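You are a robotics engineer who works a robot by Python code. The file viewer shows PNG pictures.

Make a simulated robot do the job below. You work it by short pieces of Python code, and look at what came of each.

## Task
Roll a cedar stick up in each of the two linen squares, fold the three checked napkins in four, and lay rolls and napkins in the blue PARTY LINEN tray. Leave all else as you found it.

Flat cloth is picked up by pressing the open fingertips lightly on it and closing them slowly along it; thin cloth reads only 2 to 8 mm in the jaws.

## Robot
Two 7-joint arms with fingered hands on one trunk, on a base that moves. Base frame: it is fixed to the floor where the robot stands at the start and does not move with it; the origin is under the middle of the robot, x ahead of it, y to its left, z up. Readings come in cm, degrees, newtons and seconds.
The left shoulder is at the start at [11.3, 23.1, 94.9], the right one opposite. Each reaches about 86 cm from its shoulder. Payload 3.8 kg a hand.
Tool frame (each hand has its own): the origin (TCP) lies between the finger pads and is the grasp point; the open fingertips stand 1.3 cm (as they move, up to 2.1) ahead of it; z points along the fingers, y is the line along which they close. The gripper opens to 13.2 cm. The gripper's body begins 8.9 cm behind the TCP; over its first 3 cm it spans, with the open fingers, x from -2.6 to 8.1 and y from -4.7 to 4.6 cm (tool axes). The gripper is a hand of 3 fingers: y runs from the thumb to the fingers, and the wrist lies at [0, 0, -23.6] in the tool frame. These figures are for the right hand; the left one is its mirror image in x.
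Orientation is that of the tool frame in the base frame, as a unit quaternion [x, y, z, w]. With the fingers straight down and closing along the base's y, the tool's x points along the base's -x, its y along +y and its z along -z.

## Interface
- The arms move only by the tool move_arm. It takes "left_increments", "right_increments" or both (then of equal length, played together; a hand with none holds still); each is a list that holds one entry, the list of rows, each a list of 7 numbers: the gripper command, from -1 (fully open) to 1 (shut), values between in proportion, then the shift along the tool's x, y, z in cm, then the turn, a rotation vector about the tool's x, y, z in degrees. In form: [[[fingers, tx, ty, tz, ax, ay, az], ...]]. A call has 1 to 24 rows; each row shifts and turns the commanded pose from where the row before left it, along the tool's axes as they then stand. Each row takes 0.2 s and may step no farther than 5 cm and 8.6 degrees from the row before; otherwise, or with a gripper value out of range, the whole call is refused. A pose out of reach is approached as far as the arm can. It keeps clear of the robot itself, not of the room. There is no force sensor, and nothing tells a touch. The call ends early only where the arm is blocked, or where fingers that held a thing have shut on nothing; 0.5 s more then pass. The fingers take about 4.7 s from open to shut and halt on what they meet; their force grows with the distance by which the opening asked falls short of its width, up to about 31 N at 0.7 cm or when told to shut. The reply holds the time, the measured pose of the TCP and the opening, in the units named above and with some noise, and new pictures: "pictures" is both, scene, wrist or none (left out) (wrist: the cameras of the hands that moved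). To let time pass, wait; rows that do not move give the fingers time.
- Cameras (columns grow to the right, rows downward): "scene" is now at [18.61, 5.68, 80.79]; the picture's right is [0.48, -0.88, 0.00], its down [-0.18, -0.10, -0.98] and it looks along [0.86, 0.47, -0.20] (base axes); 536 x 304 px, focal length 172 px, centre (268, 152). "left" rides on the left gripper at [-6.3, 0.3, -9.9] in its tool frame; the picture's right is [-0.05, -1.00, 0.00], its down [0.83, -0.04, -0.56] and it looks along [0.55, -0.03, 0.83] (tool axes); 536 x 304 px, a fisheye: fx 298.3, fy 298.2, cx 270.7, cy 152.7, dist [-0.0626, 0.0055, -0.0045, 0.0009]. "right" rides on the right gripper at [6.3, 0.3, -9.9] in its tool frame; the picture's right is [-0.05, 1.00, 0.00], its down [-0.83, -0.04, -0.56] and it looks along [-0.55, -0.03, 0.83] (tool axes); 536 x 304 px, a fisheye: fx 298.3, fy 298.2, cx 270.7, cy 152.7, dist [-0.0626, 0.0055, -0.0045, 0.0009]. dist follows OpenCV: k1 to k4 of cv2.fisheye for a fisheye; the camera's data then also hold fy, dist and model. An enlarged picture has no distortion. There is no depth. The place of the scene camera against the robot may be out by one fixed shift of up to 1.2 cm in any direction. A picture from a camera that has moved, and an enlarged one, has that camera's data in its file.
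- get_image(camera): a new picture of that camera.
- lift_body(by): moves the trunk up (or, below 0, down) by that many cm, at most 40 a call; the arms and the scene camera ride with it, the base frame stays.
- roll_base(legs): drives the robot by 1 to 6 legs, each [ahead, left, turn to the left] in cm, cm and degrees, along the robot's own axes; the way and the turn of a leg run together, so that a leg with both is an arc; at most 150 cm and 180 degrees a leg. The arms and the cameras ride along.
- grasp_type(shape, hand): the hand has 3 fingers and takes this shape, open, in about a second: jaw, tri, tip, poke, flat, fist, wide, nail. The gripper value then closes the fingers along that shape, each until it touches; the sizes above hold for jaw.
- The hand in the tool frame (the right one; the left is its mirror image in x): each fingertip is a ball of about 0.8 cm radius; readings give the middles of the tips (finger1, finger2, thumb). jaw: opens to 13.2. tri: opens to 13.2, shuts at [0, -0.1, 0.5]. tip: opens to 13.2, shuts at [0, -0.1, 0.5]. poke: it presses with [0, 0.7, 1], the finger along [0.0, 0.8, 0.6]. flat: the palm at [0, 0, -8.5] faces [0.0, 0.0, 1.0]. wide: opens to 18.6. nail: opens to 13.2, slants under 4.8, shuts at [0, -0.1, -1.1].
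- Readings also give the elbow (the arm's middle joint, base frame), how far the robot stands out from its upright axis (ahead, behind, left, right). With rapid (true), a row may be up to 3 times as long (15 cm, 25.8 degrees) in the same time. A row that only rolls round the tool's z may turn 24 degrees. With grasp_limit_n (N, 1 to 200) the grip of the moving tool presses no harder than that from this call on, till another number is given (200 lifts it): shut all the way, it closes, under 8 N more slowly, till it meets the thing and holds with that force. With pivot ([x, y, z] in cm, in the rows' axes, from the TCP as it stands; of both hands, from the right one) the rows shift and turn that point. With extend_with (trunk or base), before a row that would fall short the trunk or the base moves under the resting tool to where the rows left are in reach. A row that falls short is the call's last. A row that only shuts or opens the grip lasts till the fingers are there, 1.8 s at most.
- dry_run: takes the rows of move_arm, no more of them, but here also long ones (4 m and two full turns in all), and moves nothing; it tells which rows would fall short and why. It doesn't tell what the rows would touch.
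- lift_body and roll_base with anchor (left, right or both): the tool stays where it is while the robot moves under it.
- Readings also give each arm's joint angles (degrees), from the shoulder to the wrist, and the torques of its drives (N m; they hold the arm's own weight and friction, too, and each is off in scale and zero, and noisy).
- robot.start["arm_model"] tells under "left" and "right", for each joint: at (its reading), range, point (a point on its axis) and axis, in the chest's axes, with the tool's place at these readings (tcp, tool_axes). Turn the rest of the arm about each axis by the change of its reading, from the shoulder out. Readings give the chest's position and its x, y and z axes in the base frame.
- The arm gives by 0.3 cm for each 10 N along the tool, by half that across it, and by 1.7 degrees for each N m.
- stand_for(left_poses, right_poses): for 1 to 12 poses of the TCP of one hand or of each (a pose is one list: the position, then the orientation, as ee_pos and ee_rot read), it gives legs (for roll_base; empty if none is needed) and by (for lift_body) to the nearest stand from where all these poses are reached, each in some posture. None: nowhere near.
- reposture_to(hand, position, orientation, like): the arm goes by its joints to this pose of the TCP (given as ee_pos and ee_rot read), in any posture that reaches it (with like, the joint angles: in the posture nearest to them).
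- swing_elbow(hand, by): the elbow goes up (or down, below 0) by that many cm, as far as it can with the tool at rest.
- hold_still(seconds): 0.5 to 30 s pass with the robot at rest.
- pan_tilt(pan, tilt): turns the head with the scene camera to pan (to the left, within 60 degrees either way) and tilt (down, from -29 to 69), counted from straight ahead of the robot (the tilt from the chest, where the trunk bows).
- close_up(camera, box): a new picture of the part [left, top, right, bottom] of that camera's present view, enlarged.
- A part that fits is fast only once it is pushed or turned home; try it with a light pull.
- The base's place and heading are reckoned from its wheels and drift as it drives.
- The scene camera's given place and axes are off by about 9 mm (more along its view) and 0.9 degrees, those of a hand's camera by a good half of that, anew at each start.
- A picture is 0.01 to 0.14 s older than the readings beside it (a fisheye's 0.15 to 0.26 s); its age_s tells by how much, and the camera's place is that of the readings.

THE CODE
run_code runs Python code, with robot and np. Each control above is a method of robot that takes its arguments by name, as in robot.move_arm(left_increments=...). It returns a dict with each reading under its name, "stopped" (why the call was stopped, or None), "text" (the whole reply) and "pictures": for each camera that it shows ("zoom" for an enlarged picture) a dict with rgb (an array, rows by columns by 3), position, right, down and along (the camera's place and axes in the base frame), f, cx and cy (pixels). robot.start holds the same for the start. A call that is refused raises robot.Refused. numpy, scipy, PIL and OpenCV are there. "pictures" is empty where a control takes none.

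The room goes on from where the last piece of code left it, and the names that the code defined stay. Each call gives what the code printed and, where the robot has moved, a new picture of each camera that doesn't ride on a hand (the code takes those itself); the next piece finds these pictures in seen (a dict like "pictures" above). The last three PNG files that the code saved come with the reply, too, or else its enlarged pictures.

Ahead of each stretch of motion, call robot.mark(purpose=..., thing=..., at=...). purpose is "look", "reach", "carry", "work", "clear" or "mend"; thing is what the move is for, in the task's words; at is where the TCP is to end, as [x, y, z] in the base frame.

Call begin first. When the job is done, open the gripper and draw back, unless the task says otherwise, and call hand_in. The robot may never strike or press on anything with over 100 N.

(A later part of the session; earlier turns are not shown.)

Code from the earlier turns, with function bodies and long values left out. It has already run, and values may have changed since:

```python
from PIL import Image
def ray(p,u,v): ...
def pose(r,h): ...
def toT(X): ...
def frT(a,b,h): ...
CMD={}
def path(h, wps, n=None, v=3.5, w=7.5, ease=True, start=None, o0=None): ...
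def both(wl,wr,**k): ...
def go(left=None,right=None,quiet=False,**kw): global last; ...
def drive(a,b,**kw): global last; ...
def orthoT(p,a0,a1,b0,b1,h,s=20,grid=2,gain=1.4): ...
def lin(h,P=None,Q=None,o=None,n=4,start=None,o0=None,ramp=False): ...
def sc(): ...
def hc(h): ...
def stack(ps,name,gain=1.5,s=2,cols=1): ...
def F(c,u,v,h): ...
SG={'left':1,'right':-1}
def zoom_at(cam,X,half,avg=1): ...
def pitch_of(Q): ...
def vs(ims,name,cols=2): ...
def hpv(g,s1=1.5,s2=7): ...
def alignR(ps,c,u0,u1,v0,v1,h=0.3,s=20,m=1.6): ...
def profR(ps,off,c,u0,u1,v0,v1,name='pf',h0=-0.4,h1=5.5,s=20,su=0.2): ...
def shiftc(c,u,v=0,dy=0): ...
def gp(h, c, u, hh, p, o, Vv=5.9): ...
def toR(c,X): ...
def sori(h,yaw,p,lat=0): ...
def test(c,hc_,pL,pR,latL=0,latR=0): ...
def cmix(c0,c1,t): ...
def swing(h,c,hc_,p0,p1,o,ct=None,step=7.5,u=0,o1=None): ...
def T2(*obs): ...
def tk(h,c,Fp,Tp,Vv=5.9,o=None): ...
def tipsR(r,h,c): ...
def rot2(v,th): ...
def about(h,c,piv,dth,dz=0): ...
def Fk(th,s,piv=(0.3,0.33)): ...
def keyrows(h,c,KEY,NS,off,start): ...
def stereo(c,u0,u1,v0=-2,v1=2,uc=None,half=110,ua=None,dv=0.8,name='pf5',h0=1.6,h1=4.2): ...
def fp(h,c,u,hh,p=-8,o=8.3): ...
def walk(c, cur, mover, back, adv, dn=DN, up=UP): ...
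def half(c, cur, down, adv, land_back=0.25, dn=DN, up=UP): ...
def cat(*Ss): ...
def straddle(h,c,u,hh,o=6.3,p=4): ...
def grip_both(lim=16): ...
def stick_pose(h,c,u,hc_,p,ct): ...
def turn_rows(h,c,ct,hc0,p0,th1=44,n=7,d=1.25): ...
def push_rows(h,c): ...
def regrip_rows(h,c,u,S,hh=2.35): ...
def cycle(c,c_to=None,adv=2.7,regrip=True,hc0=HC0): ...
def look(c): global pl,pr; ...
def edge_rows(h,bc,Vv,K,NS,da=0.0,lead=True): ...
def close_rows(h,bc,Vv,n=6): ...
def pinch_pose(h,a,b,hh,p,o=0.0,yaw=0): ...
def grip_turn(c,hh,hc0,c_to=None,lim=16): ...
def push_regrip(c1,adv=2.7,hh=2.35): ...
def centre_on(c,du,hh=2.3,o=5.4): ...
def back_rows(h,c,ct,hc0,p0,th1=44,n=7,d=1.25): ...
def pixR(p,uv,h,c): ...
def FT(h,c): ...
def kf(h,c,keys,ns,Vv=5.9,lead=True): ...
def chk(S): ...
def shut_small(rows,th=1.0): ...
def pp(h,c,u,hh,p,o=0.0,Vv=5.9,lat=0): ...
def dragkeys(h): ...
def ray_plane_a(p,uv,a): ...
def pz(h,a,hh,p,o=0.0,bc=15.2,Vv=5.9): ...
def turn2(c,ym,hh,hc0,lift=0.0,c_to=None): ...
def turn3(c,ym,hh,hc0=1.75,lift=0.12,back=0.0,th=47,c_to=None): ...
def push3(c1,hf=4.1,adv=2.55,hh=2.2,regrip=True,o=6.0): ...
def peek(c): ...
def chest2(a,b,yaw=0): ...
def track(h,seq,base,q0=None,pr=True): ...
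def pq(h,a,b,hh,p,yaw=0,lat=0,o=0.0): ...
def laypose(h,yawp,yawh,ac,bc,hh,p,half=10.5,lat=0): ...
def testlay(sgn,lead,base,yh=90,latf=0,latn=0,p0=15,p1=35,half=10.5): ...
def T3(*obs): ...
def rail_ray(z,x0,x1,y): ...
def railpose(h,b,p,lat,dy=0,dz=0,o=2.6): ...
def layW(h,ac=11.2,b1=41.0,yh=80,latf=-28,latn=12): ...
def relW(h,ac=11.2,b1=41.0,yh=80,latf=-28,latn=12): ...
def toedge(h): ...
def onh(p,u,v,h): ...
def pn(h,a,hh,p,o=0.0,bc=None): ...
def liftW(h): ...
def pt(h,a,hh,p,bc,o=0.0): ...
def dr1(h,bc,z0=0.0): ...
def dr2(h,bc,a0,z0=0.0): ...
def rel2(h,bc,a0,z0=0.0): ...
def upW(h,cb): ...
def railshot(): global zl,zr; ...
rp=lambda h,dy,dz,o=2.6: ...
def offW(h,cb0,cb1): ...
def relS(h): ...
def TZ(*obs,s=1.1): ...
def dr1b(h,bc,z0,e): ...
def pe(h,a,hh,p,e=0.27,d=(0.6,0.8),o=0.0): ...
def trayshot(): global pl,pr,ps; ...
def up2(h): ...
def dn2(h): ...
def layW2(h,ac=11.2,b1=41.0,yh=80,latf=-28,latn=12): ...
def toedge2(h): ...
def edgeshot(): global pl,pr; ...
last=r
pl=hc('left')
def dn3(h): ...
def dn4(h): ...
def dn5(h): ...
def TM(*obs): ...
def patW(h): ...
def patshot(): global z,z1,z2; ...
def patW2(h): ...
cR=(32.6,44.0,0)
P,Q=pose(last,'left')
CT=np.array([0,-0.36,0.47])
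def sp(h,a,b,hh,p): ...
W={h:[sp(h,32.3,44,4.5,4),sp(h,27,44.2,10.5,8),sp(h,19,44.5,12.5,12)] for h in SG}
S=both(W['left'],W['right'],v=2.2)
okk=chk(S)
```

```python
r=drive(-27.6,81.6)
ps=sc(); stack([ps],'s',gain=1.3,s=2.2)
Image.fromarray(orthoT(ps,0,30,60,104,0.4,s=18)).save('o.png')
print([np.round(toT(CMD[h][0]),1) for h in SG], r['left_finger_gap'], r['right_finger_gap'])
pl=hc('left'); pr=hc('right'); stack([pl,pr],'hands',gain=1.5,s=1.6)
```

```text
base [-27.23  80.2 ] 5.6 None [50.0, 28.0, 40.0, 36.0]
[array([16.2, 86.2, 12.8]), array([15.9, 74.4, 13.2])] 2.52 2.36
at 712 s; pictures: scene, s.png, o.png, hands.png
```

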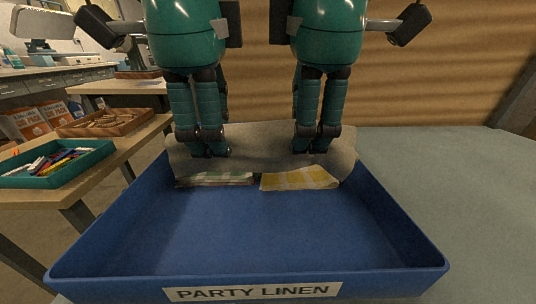

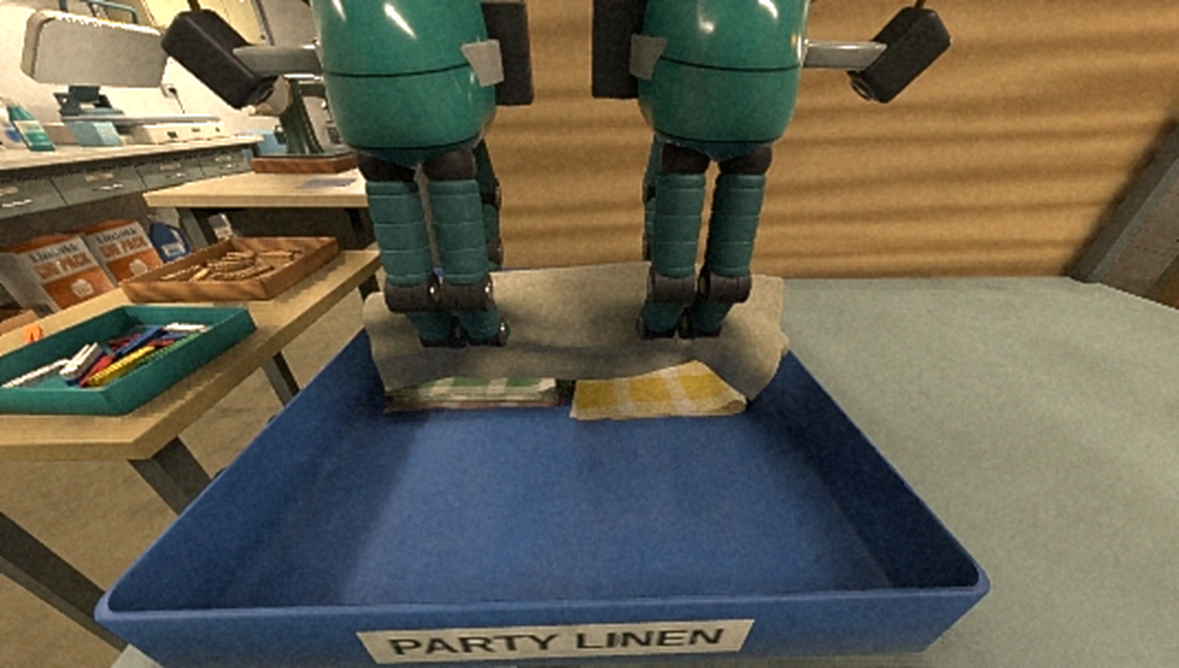

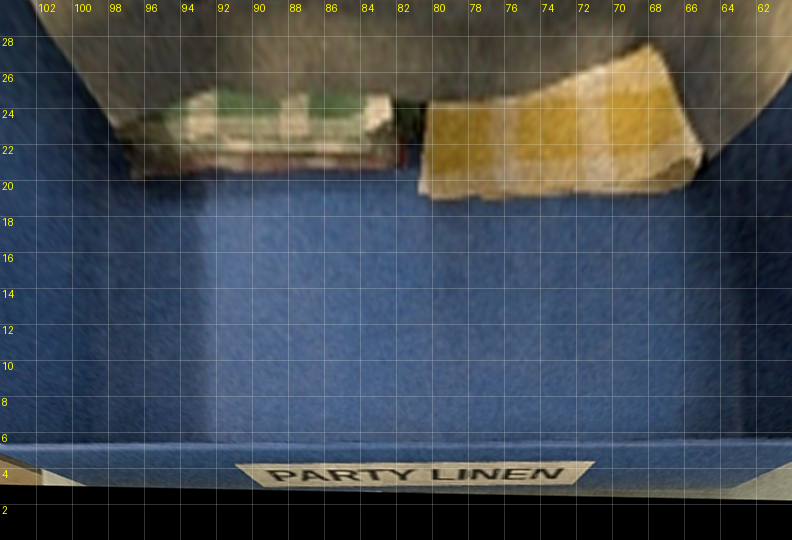

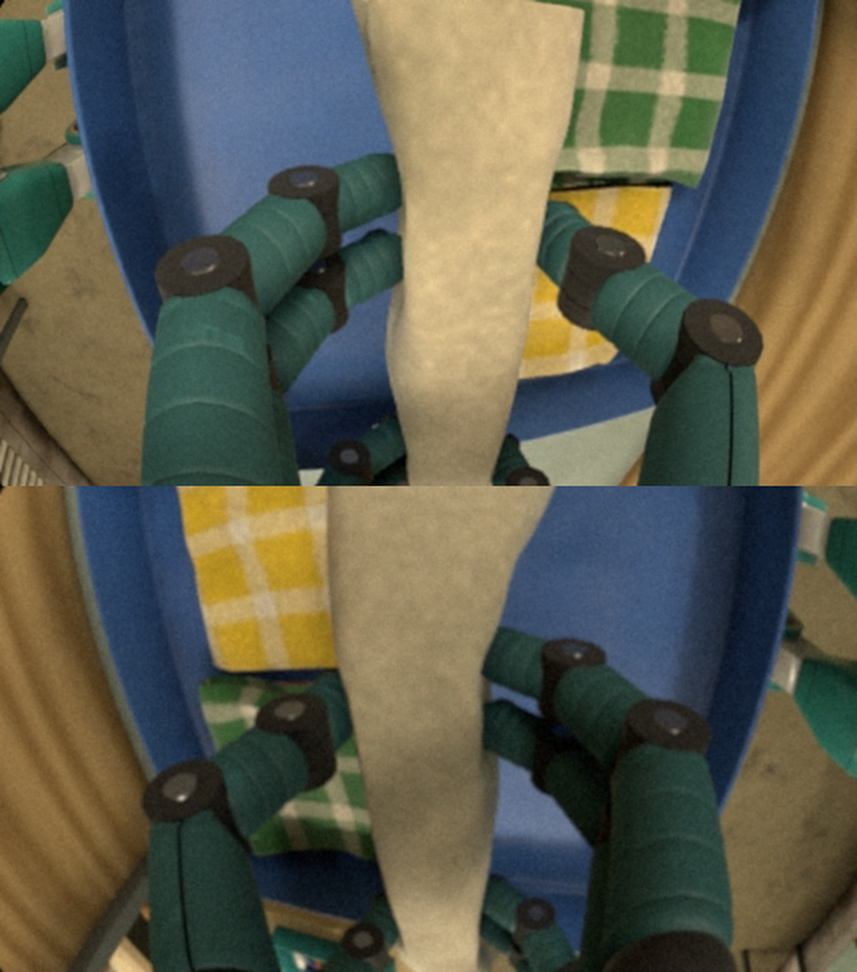

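```python
bR=81.8
W={h:[sp(h,18.6,bR,8.5,13),sp(h,19.0,bR,5.4,15),sp(h,17.7,bR,3.8,16),sp(h,16.3,bR,2.65,16),sp(h,15.3,bR,2.15,16)] for h in SG}
S=both(W['left'],W['right'],v=1.4)
okk=chk(S); print(okk)
if okk:
    r=go(**S)
    z=zoom_at('scene',frT(15,81,2),130,4); stack([z],'z',gain=1.5,s=2.2); look((15.3,bR,0))
```

```text
left 12 max step 1.3 0.79
right 12 max step 1.31 0.79
True
left T [14.92 87.68  2.67] err [ 0.09 -0.02  0.17] rot err 0.3 gap 2.64 q [93.2, 43.5, -98.8, 114.1, 62.0, -66.4, -80.3] 
   tips [[-1.23, 1.81, 0.5], [1.17, 1.83, 0.56], [-0.06, -2.68, 0.52]] tipH [1.69 1.64 2.9 ] tq [12.82, 1.82, 3.83, 1.93, 0.66, 0.1, -0.03]
right T [14.67 75.92  3.05] err [0.1  0.02 0.27] rot err 0.4 gap 2.5 q [114.8, 30.9, -121.2, 111.2, 70.2, -46.4, -67.6] 
   tips [[1.14, 1.73, 0.59], [-1.2, 1.79, 0.56], [-0.02, -2.73, 0.5]] tipH [1.99 2.02 3.34] tq [11.65, 2.69, 3.65, -0.01, 0.15, 0.35, 0.1]
t 715.0 stopped None chest [2.72, 44.48, 117.48]
at 715 s; pictures: scene, z.png, hands.png, ort.png
```

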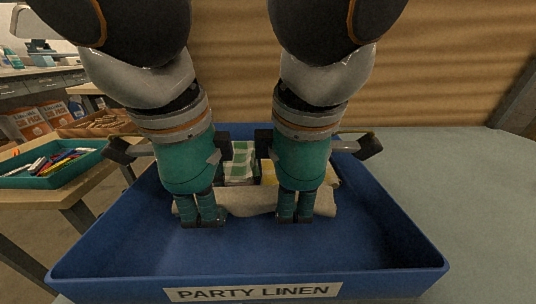

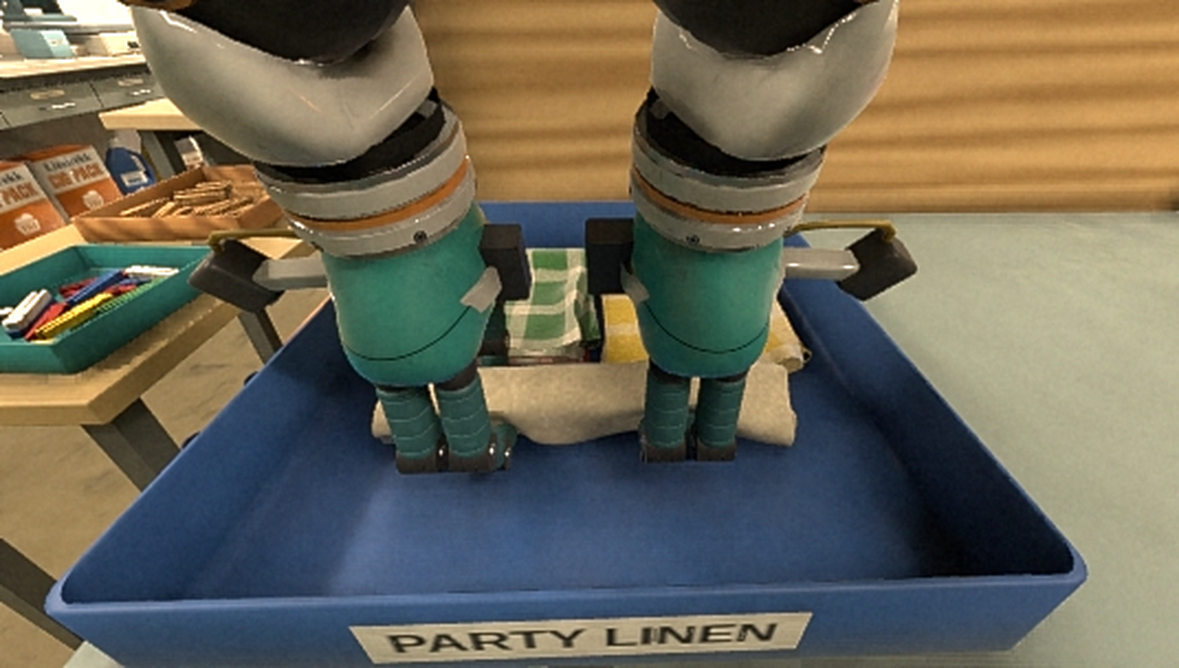

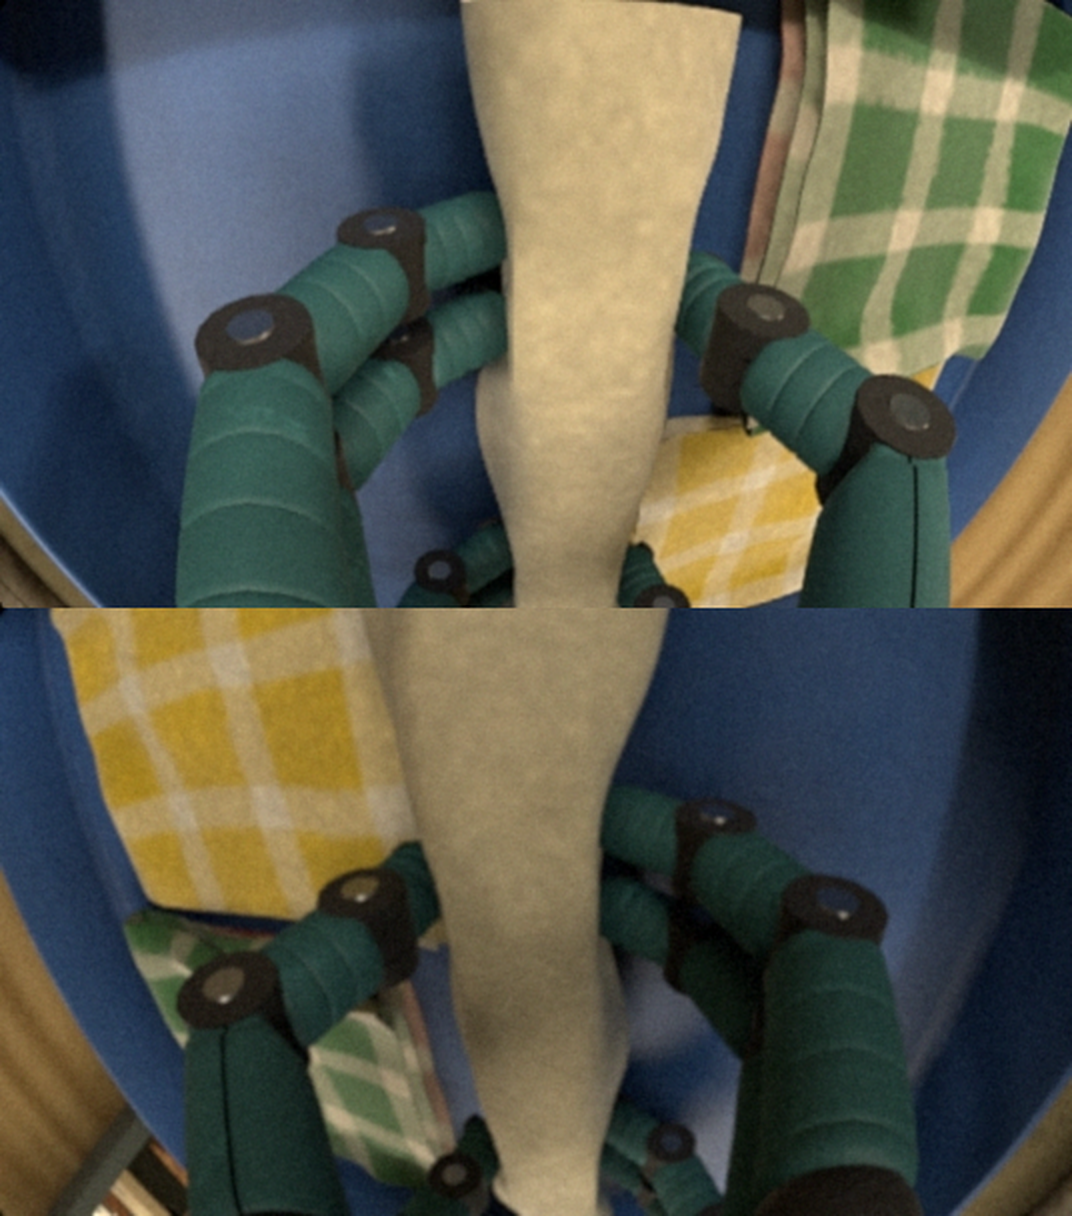

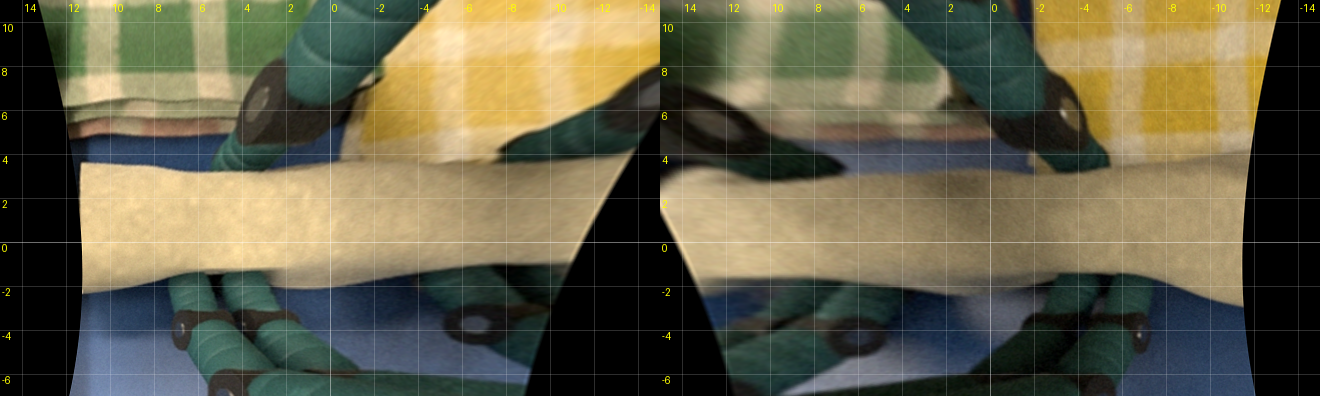

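```python
robot.mark(purpose='clear',thing='beige linen roll',at=[float(x) for x in frT(15.3,bR,11)])
cB=(15.2,bR,0)
def relR(h,c,p0,p1,hh,o=6.0,top=11.0):
    a=straddle(h,c,0,hh,o,p1)
    return lin(h,a[0],a[1],o,n=6)+path(h,[straddle(h,c,0,hh+3.5,o,p1),straddle(h,c,0,top,o+0.5,p1)],n=6,start=a[:2],o0=o)
S={h:relR(h,cB,16,10,2.5) for h in SG}
okk=chk(S); print(okk)
if okk:
    r=go(**S)
    z=zoom_at('scene',frT(15,81,2),130,4); stack([z],'z',gain=1.5,s=2.2); look((15.3,bR,0))
```

```text
left 12 max step 1.95 1.0
right 12 max step 1.95 1.0
True
left T [15.15 87.69 11.48] err [ 0.03 -0.01  0.02] rot err 0.2 gap 6.4 q [102.3, 48.7, -92.7, 114.3, 82.1, -70.4, -90.6] 
   tips [[-1.22, 4.0, 0.51], [1.17, 4.04, 0.54], [0.02, -4.12, 0.41]] tipH [10.27 10.25 11.8 ] tq [15.39, 2.51, 5.91, 0.27, -0.26, -0.13, 0.07]
right T [14.9  75.81 11.79] err [ 0.04 -0.09  0.05] rot err 0.3 gap 6.4 q [122.6, 38.9, -114.9, 110.8, 95.0, -51.0, -89.2] 
   tips [[1.25, 3.95, 0.59], [-1.29, 4.06, 0.56], [0.02, -4.11, 0.39]] tipH [10.54 10.55 12.1 ] tq [14.76, 4.83, 4.59, -2.35, -0.14, 0.02, 0.0]
t 718.5 stopped None chest [2.79, 44.49, 117.48]
at 719 s; pictures: scene, z.png, hands.png, ort.png
```

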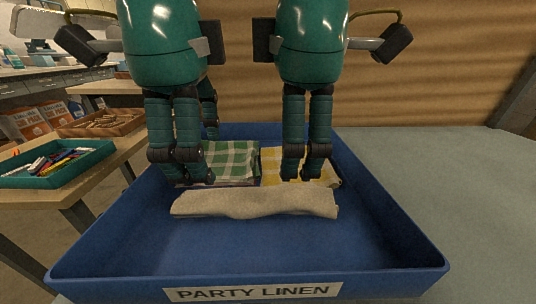

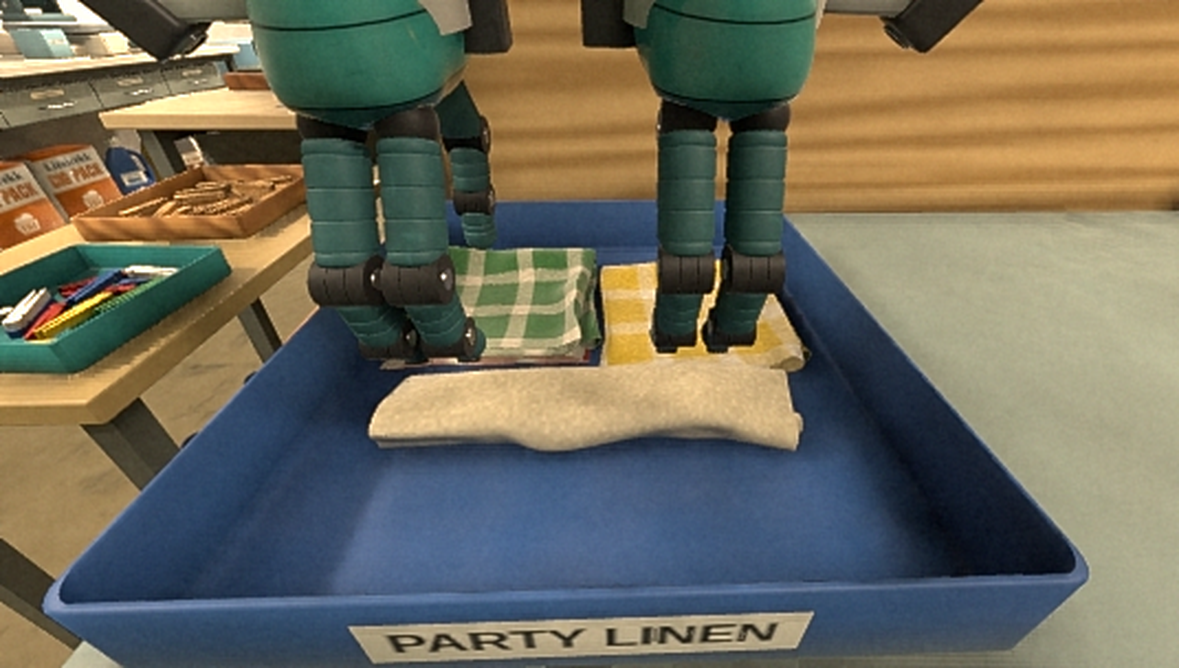

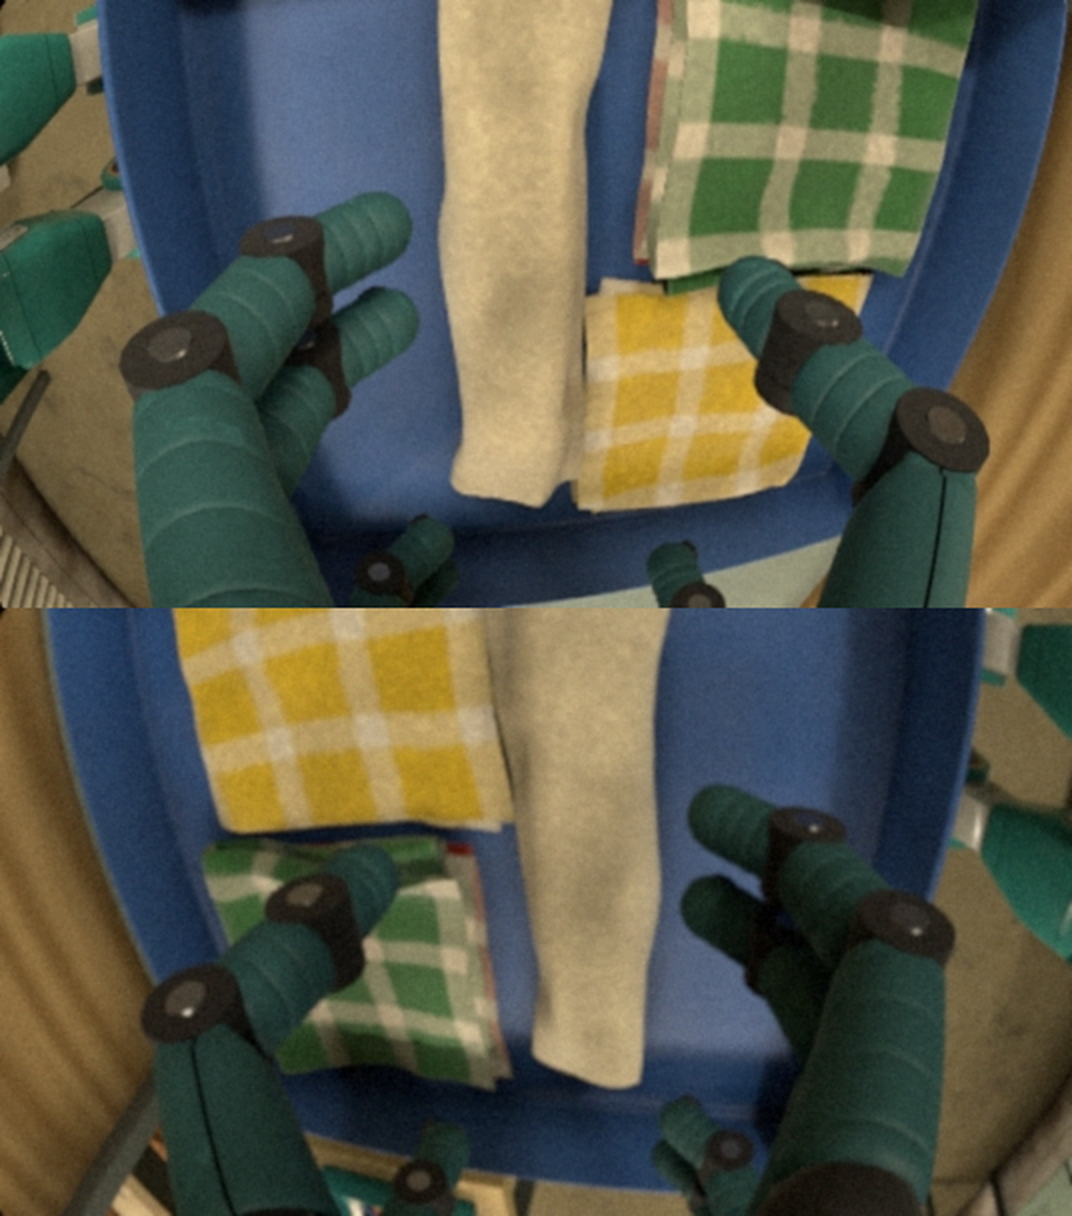

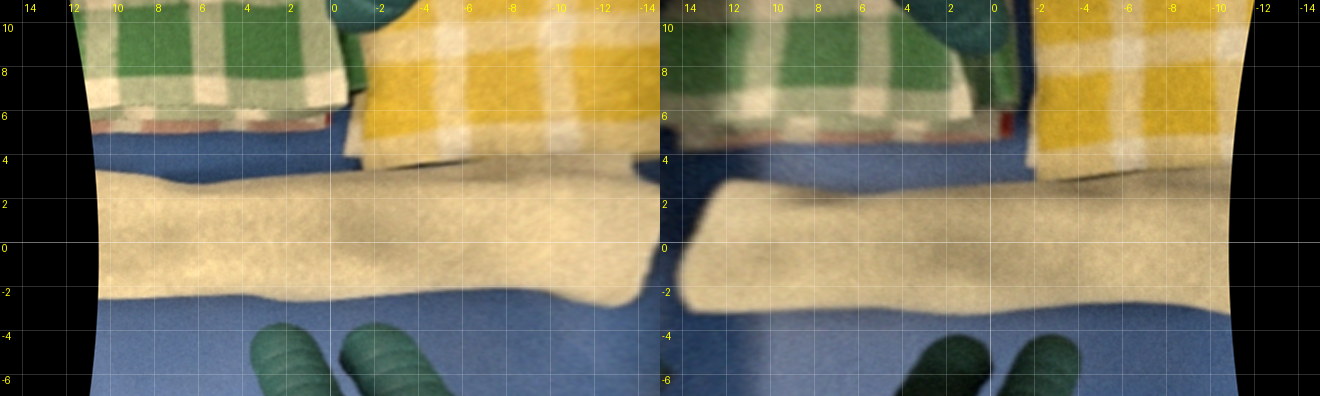

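```python
vs([orthoT(p,0,22,68,96,hh,s=20,gain=gn,grid=1) for hh in (6.3,0.4) for p,gn in ((pl,1.8),(pr,2.2))],'o',cols=2)
```

```text
at 719 s; pictures: o.png
```

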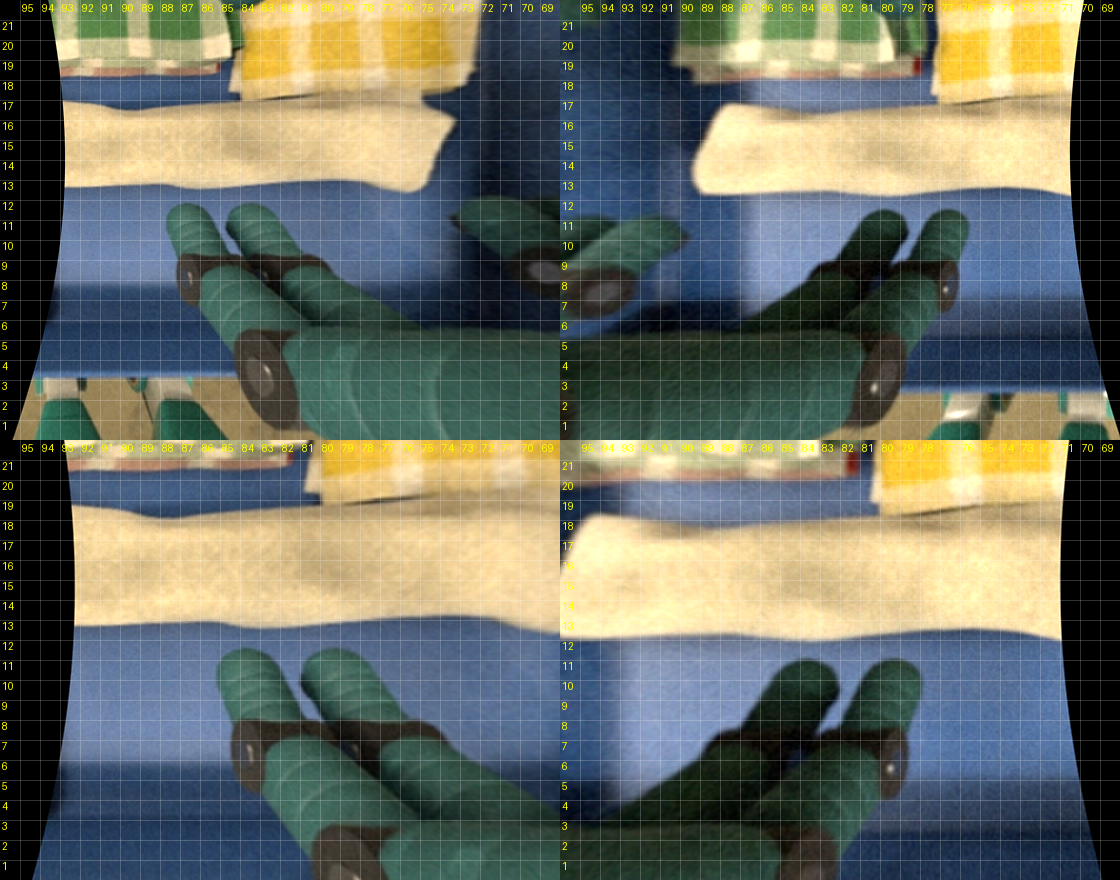

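```python
robot.mark(purpose='reach',thing='pink linen roll',at=[float(x) for x in frT(16.5,15.2,2.3)])
r=drive(-27.9,14.2)
cP=(16.5,15.2,0)
z=zoom_at('scene',frT(16.5,15.2,2),130,4); stack([z],'z',gain=1.4,s=2.2); look(cP)
print([np.round(toT(CMD[h][0]),1) for h in SG])
```

```text
base [-29.01  15.52] 4.4 None [49.0, 28.0, 42.0, 34.0]
[array([13.9, 21.6, 11.5]), array([13.4,  9.7, 11.8])]
at 724 s; pictures: scene, z.png, hands.png, ort.png
```

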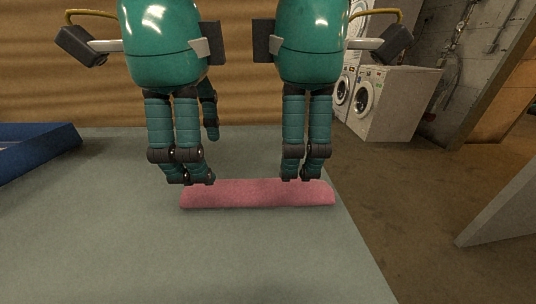

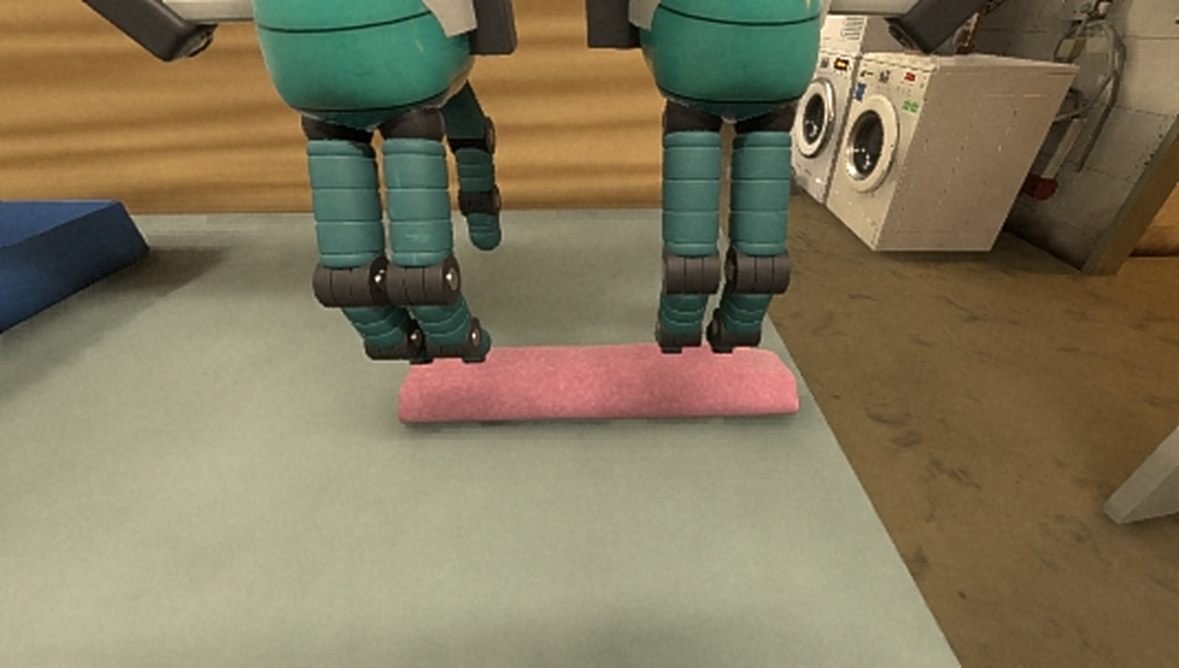

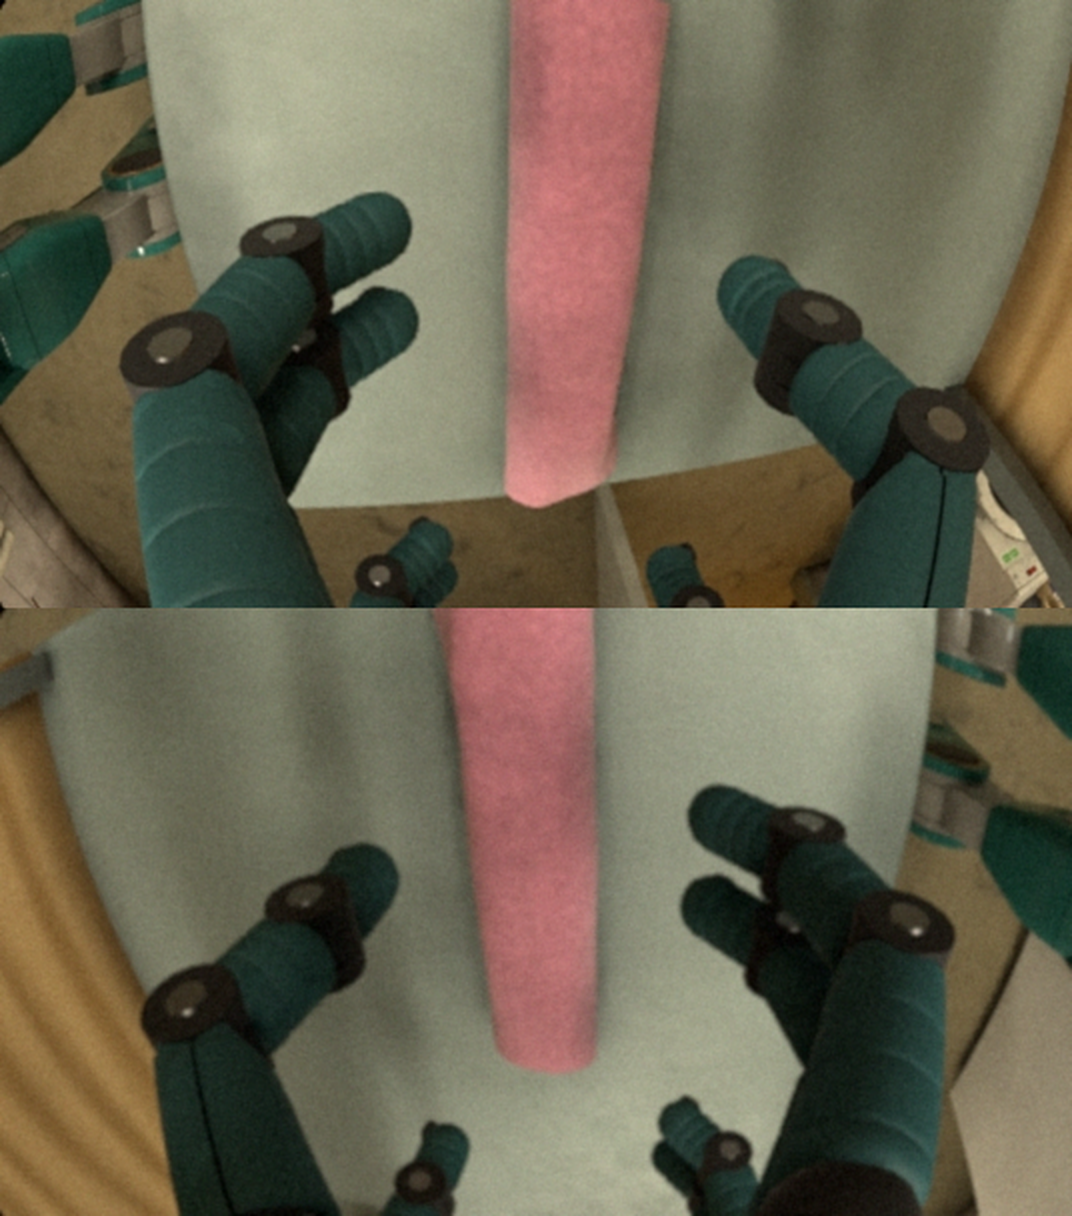

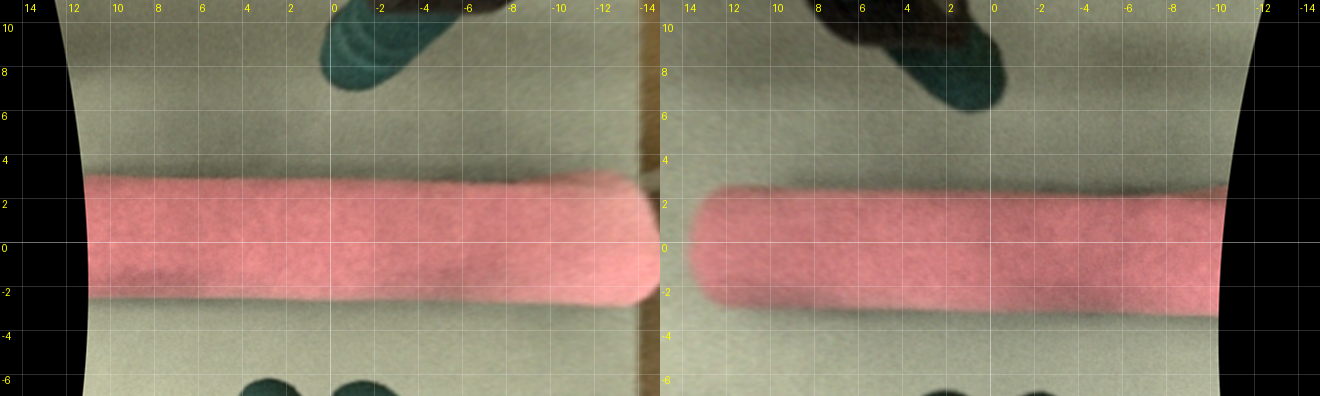

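```python
cP=(16.25,15.1,-1.6)
S=both(*[[straddle(h,cP,-0.3,6.5,6.8,-2),straddle(h,cP,0,3.8,6.8,-7),straddle(h,cP,0,1.95,6.8,-7)] for h in ('left','right')],v=1.8)
okk=chk(S); print(okk)
if okk:
    r=go(**S,quiet=True)
    robot.mark(purpose='work',thing='pink linen roll',at=[float(x) for x in F(cP,0,0,2.3)])
    S={h:lin(h,*straddle(h,cP,0,1.78,0,-7)[:2],o=0,n=3) for h in SG}
    r=go(**S,grasp_limit_n=13); look(cP)
```

```text
left 8 max step 1.52 3.63
right 8 max step 1.52 3.54
True
left T [16.46 21.03  2.39] err [-0.01  0.03  0.14] rot err 0.4 gap 2.64 q [91.5, 37.5, -92.2, 86.3, 95.5, -71.4, -114.4] 
   tips [[-1.2, 2.03, 0.63], [1.21, 2.01, 0.55], [-0.01, -2.63, 0.46]] tipH [2.   2.07 1.63] tq [16.5, 3.27, 5.0, 0.41, -0.16, -0.11, 0.08]
right T [15.88  9.27  2.61] err [-0.02  0.06  0.08] rot err 0.2 gap 2.56 q [104.8, 31.6, -110.9, 84.0, 111.9, -58.4, -116.8] 
   tips [[1.26, 2.02, 0.56], [-1.17, 1.99, 0.5], [-0.02, -2.5, 0.54]] tipH [2.31 2.36 1.76] tq [15.5, 3.79, 4.47, -1.86, 0.04, 0.03, 0.01]
t 730.5 stopped None chest [7.84, -20.44, 117.49]
at 731 s; pictures: scene, hands.png, ort.png
```

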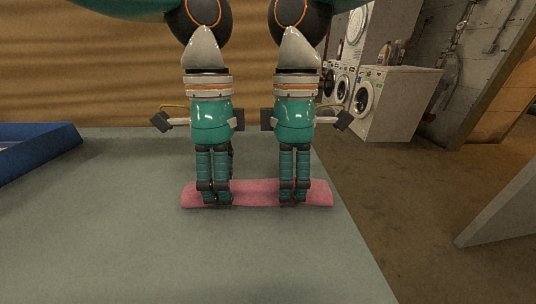

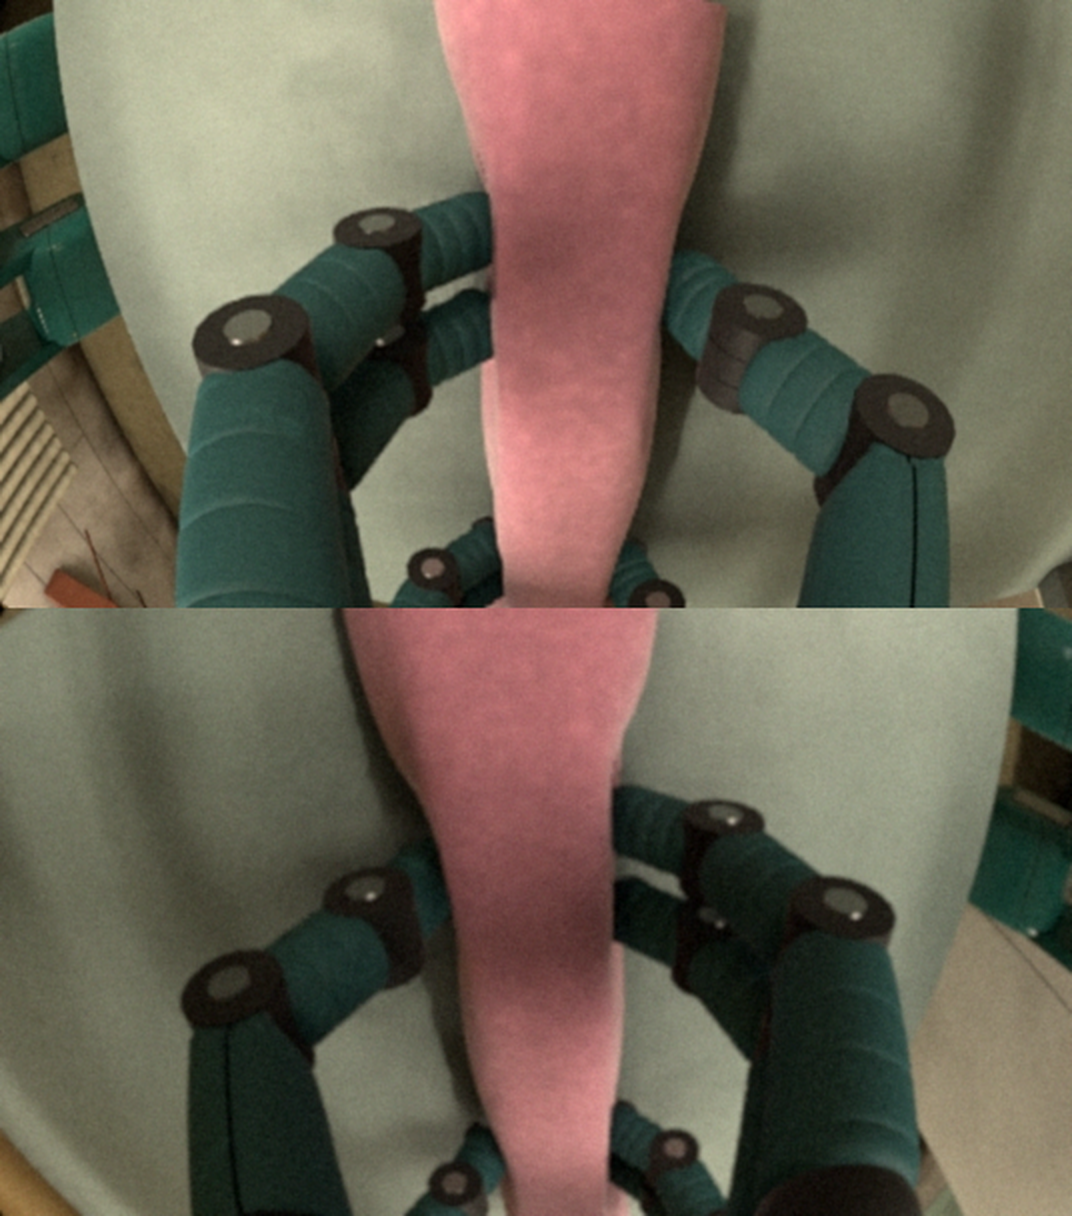

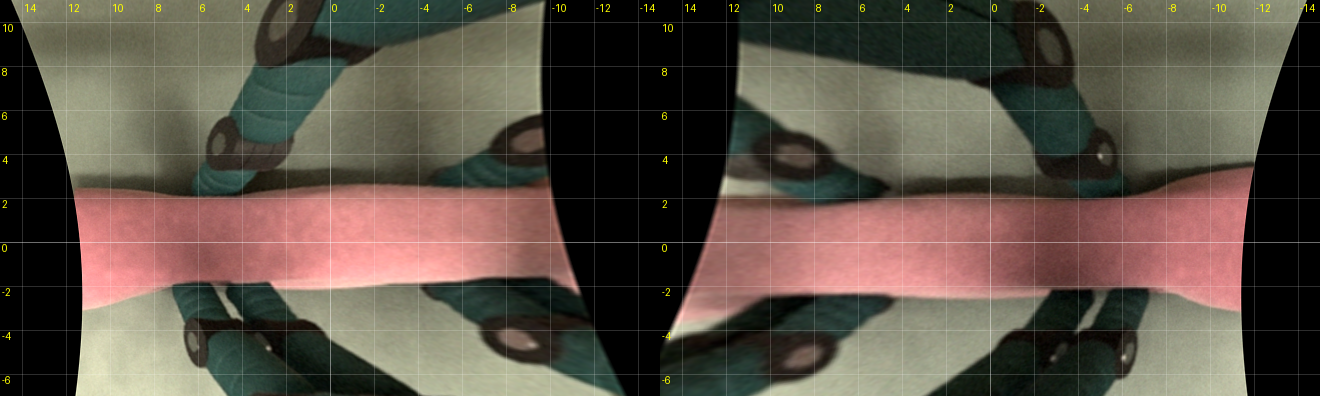

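```python
robot.mark(purpose='carry',thing='pink linen roll',at=[float(x) for x in frT(9.2,81.2,2.5)])
CT=np.array([0,-0.28,0.47])
def sp2(h,a,b,hh,p,yaw=0): return stick_pose(h,(a,b,yaw),0,hh,p,CT)
W={h:[sp2(h,16.4,15.1,4.5,-7,-1.6),sp2(h,14.5,15.3,10.5,-5,-1.4),sp2(h,11.0,15.5,14,-3,-1.2)] for h in SG}
S=both(W['left'],W['right'],v=2.2)
okk=chk(S); print(okk)
if okk:
    r=go(**S)
    ps=sc(); stack([ps],'s',gain=1.4,s=2.2)
    pl=hc('left'); pr=hc('right'); stack([pl,pr],'hands',gain=1.5,s=1.6)
```

```text
left 9 max step 1.98 0.77
right 9 max step 1.97 0.77
True
left T [10.9  21.45 14.53] err [0.03 0.04 0.05] rot err 0.2 gap 2.66 q [103.8, 49.1, -88.6, 109.6, 100.2, -75.9, -99.8] 
   tips [[-1.2, 2.03, 0.63], [1.21, 2.01, 0.55], [-0.01, -2.63, 0.46]] tipH [14.   14.09 13.93] tq [15.99, 2.75, 6.0, -0.02, 0.12, -0.41, 0.01]
right T [10.36  9.71 14.78] err [-0.01  0.1   0.02] rot err 0.2 gap 2.56 q [121.0, 42.2, -108.2, 106.7, 113.2, -60.6, -103.6] 
   tips [[1.19, 2.04, 0.52], [-1.17, 1.99, 0.5], [-0.02, -2.5, 0.54]] tipH [14.38 14.39 14.1 ] tq [15.36, 4.9, 5.07, -2.36, 0.03, -0.3, 0.07]
t 733.0 stopped None chest [7.96, -20.45, 117.41]
at 733 s; pictures: scene, s.png, hands.png
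```

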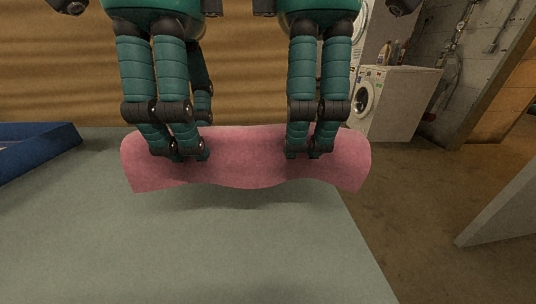

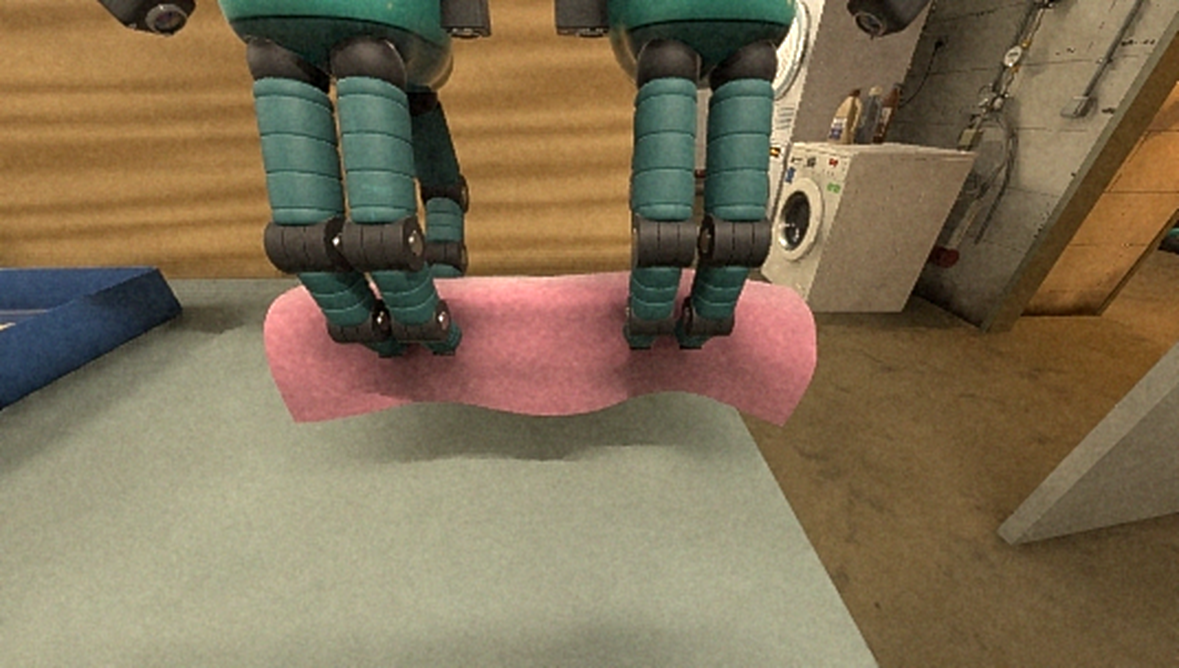

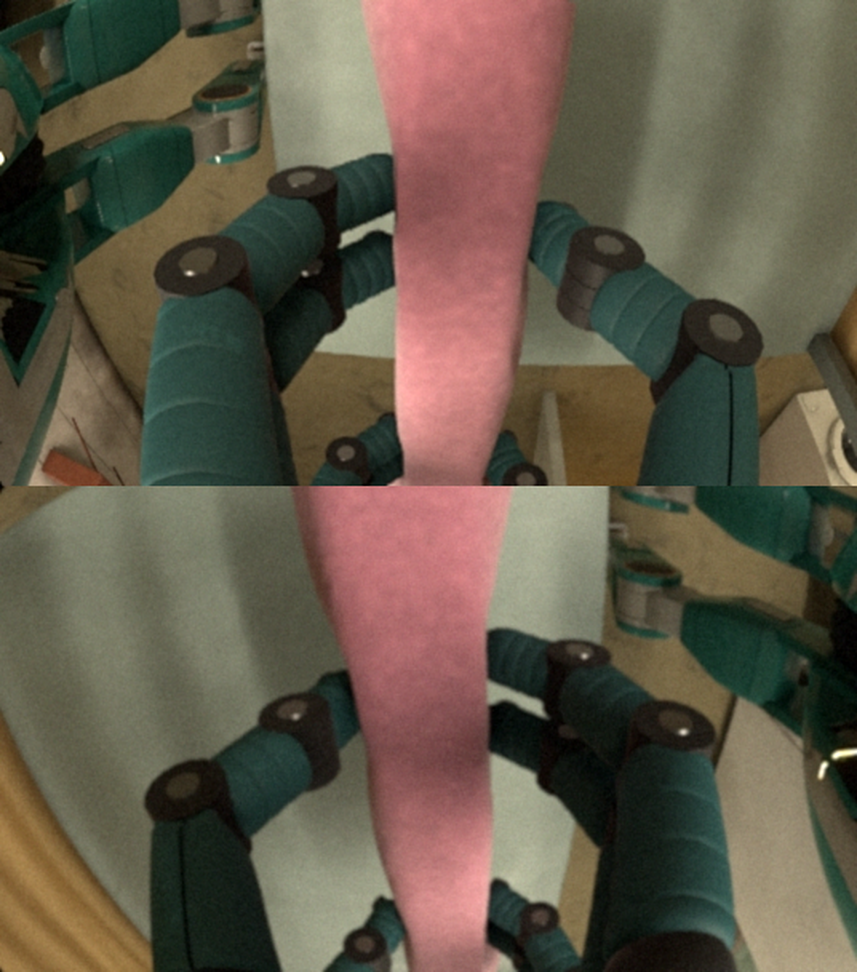

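```python
r=drive(-29.0,82.2)
ps=sc(); stack([ps],'s',gain=1.3,s=2.2)
print([np.round(toT(CMD[h][0]),1) for h in SG], r['left_finger_gap'], r['right_finger_gap'])
pl=hc('left'); pr=hc('right'); stack([pl,pr],'hands',gain=1.5,s=1.6)
vs([orthoT(p,0,22,68,96,hh,s=20,gain=gn,grid=1) for hh in (6.3,0.4) for p,gn in ((pl,1.8),(pr,2.2))],'o',cols=2)
```

```text
base [-28.77  82.96] 6.0 None [47.0, 28.0, 42.0, 36.0]
[array([11. , 90.2, 14.5]), array([10.8, 78.5, 14.7])] 2.66 2.56
at 740 s; pictures: scene, s.png, hands.png, o.png
```

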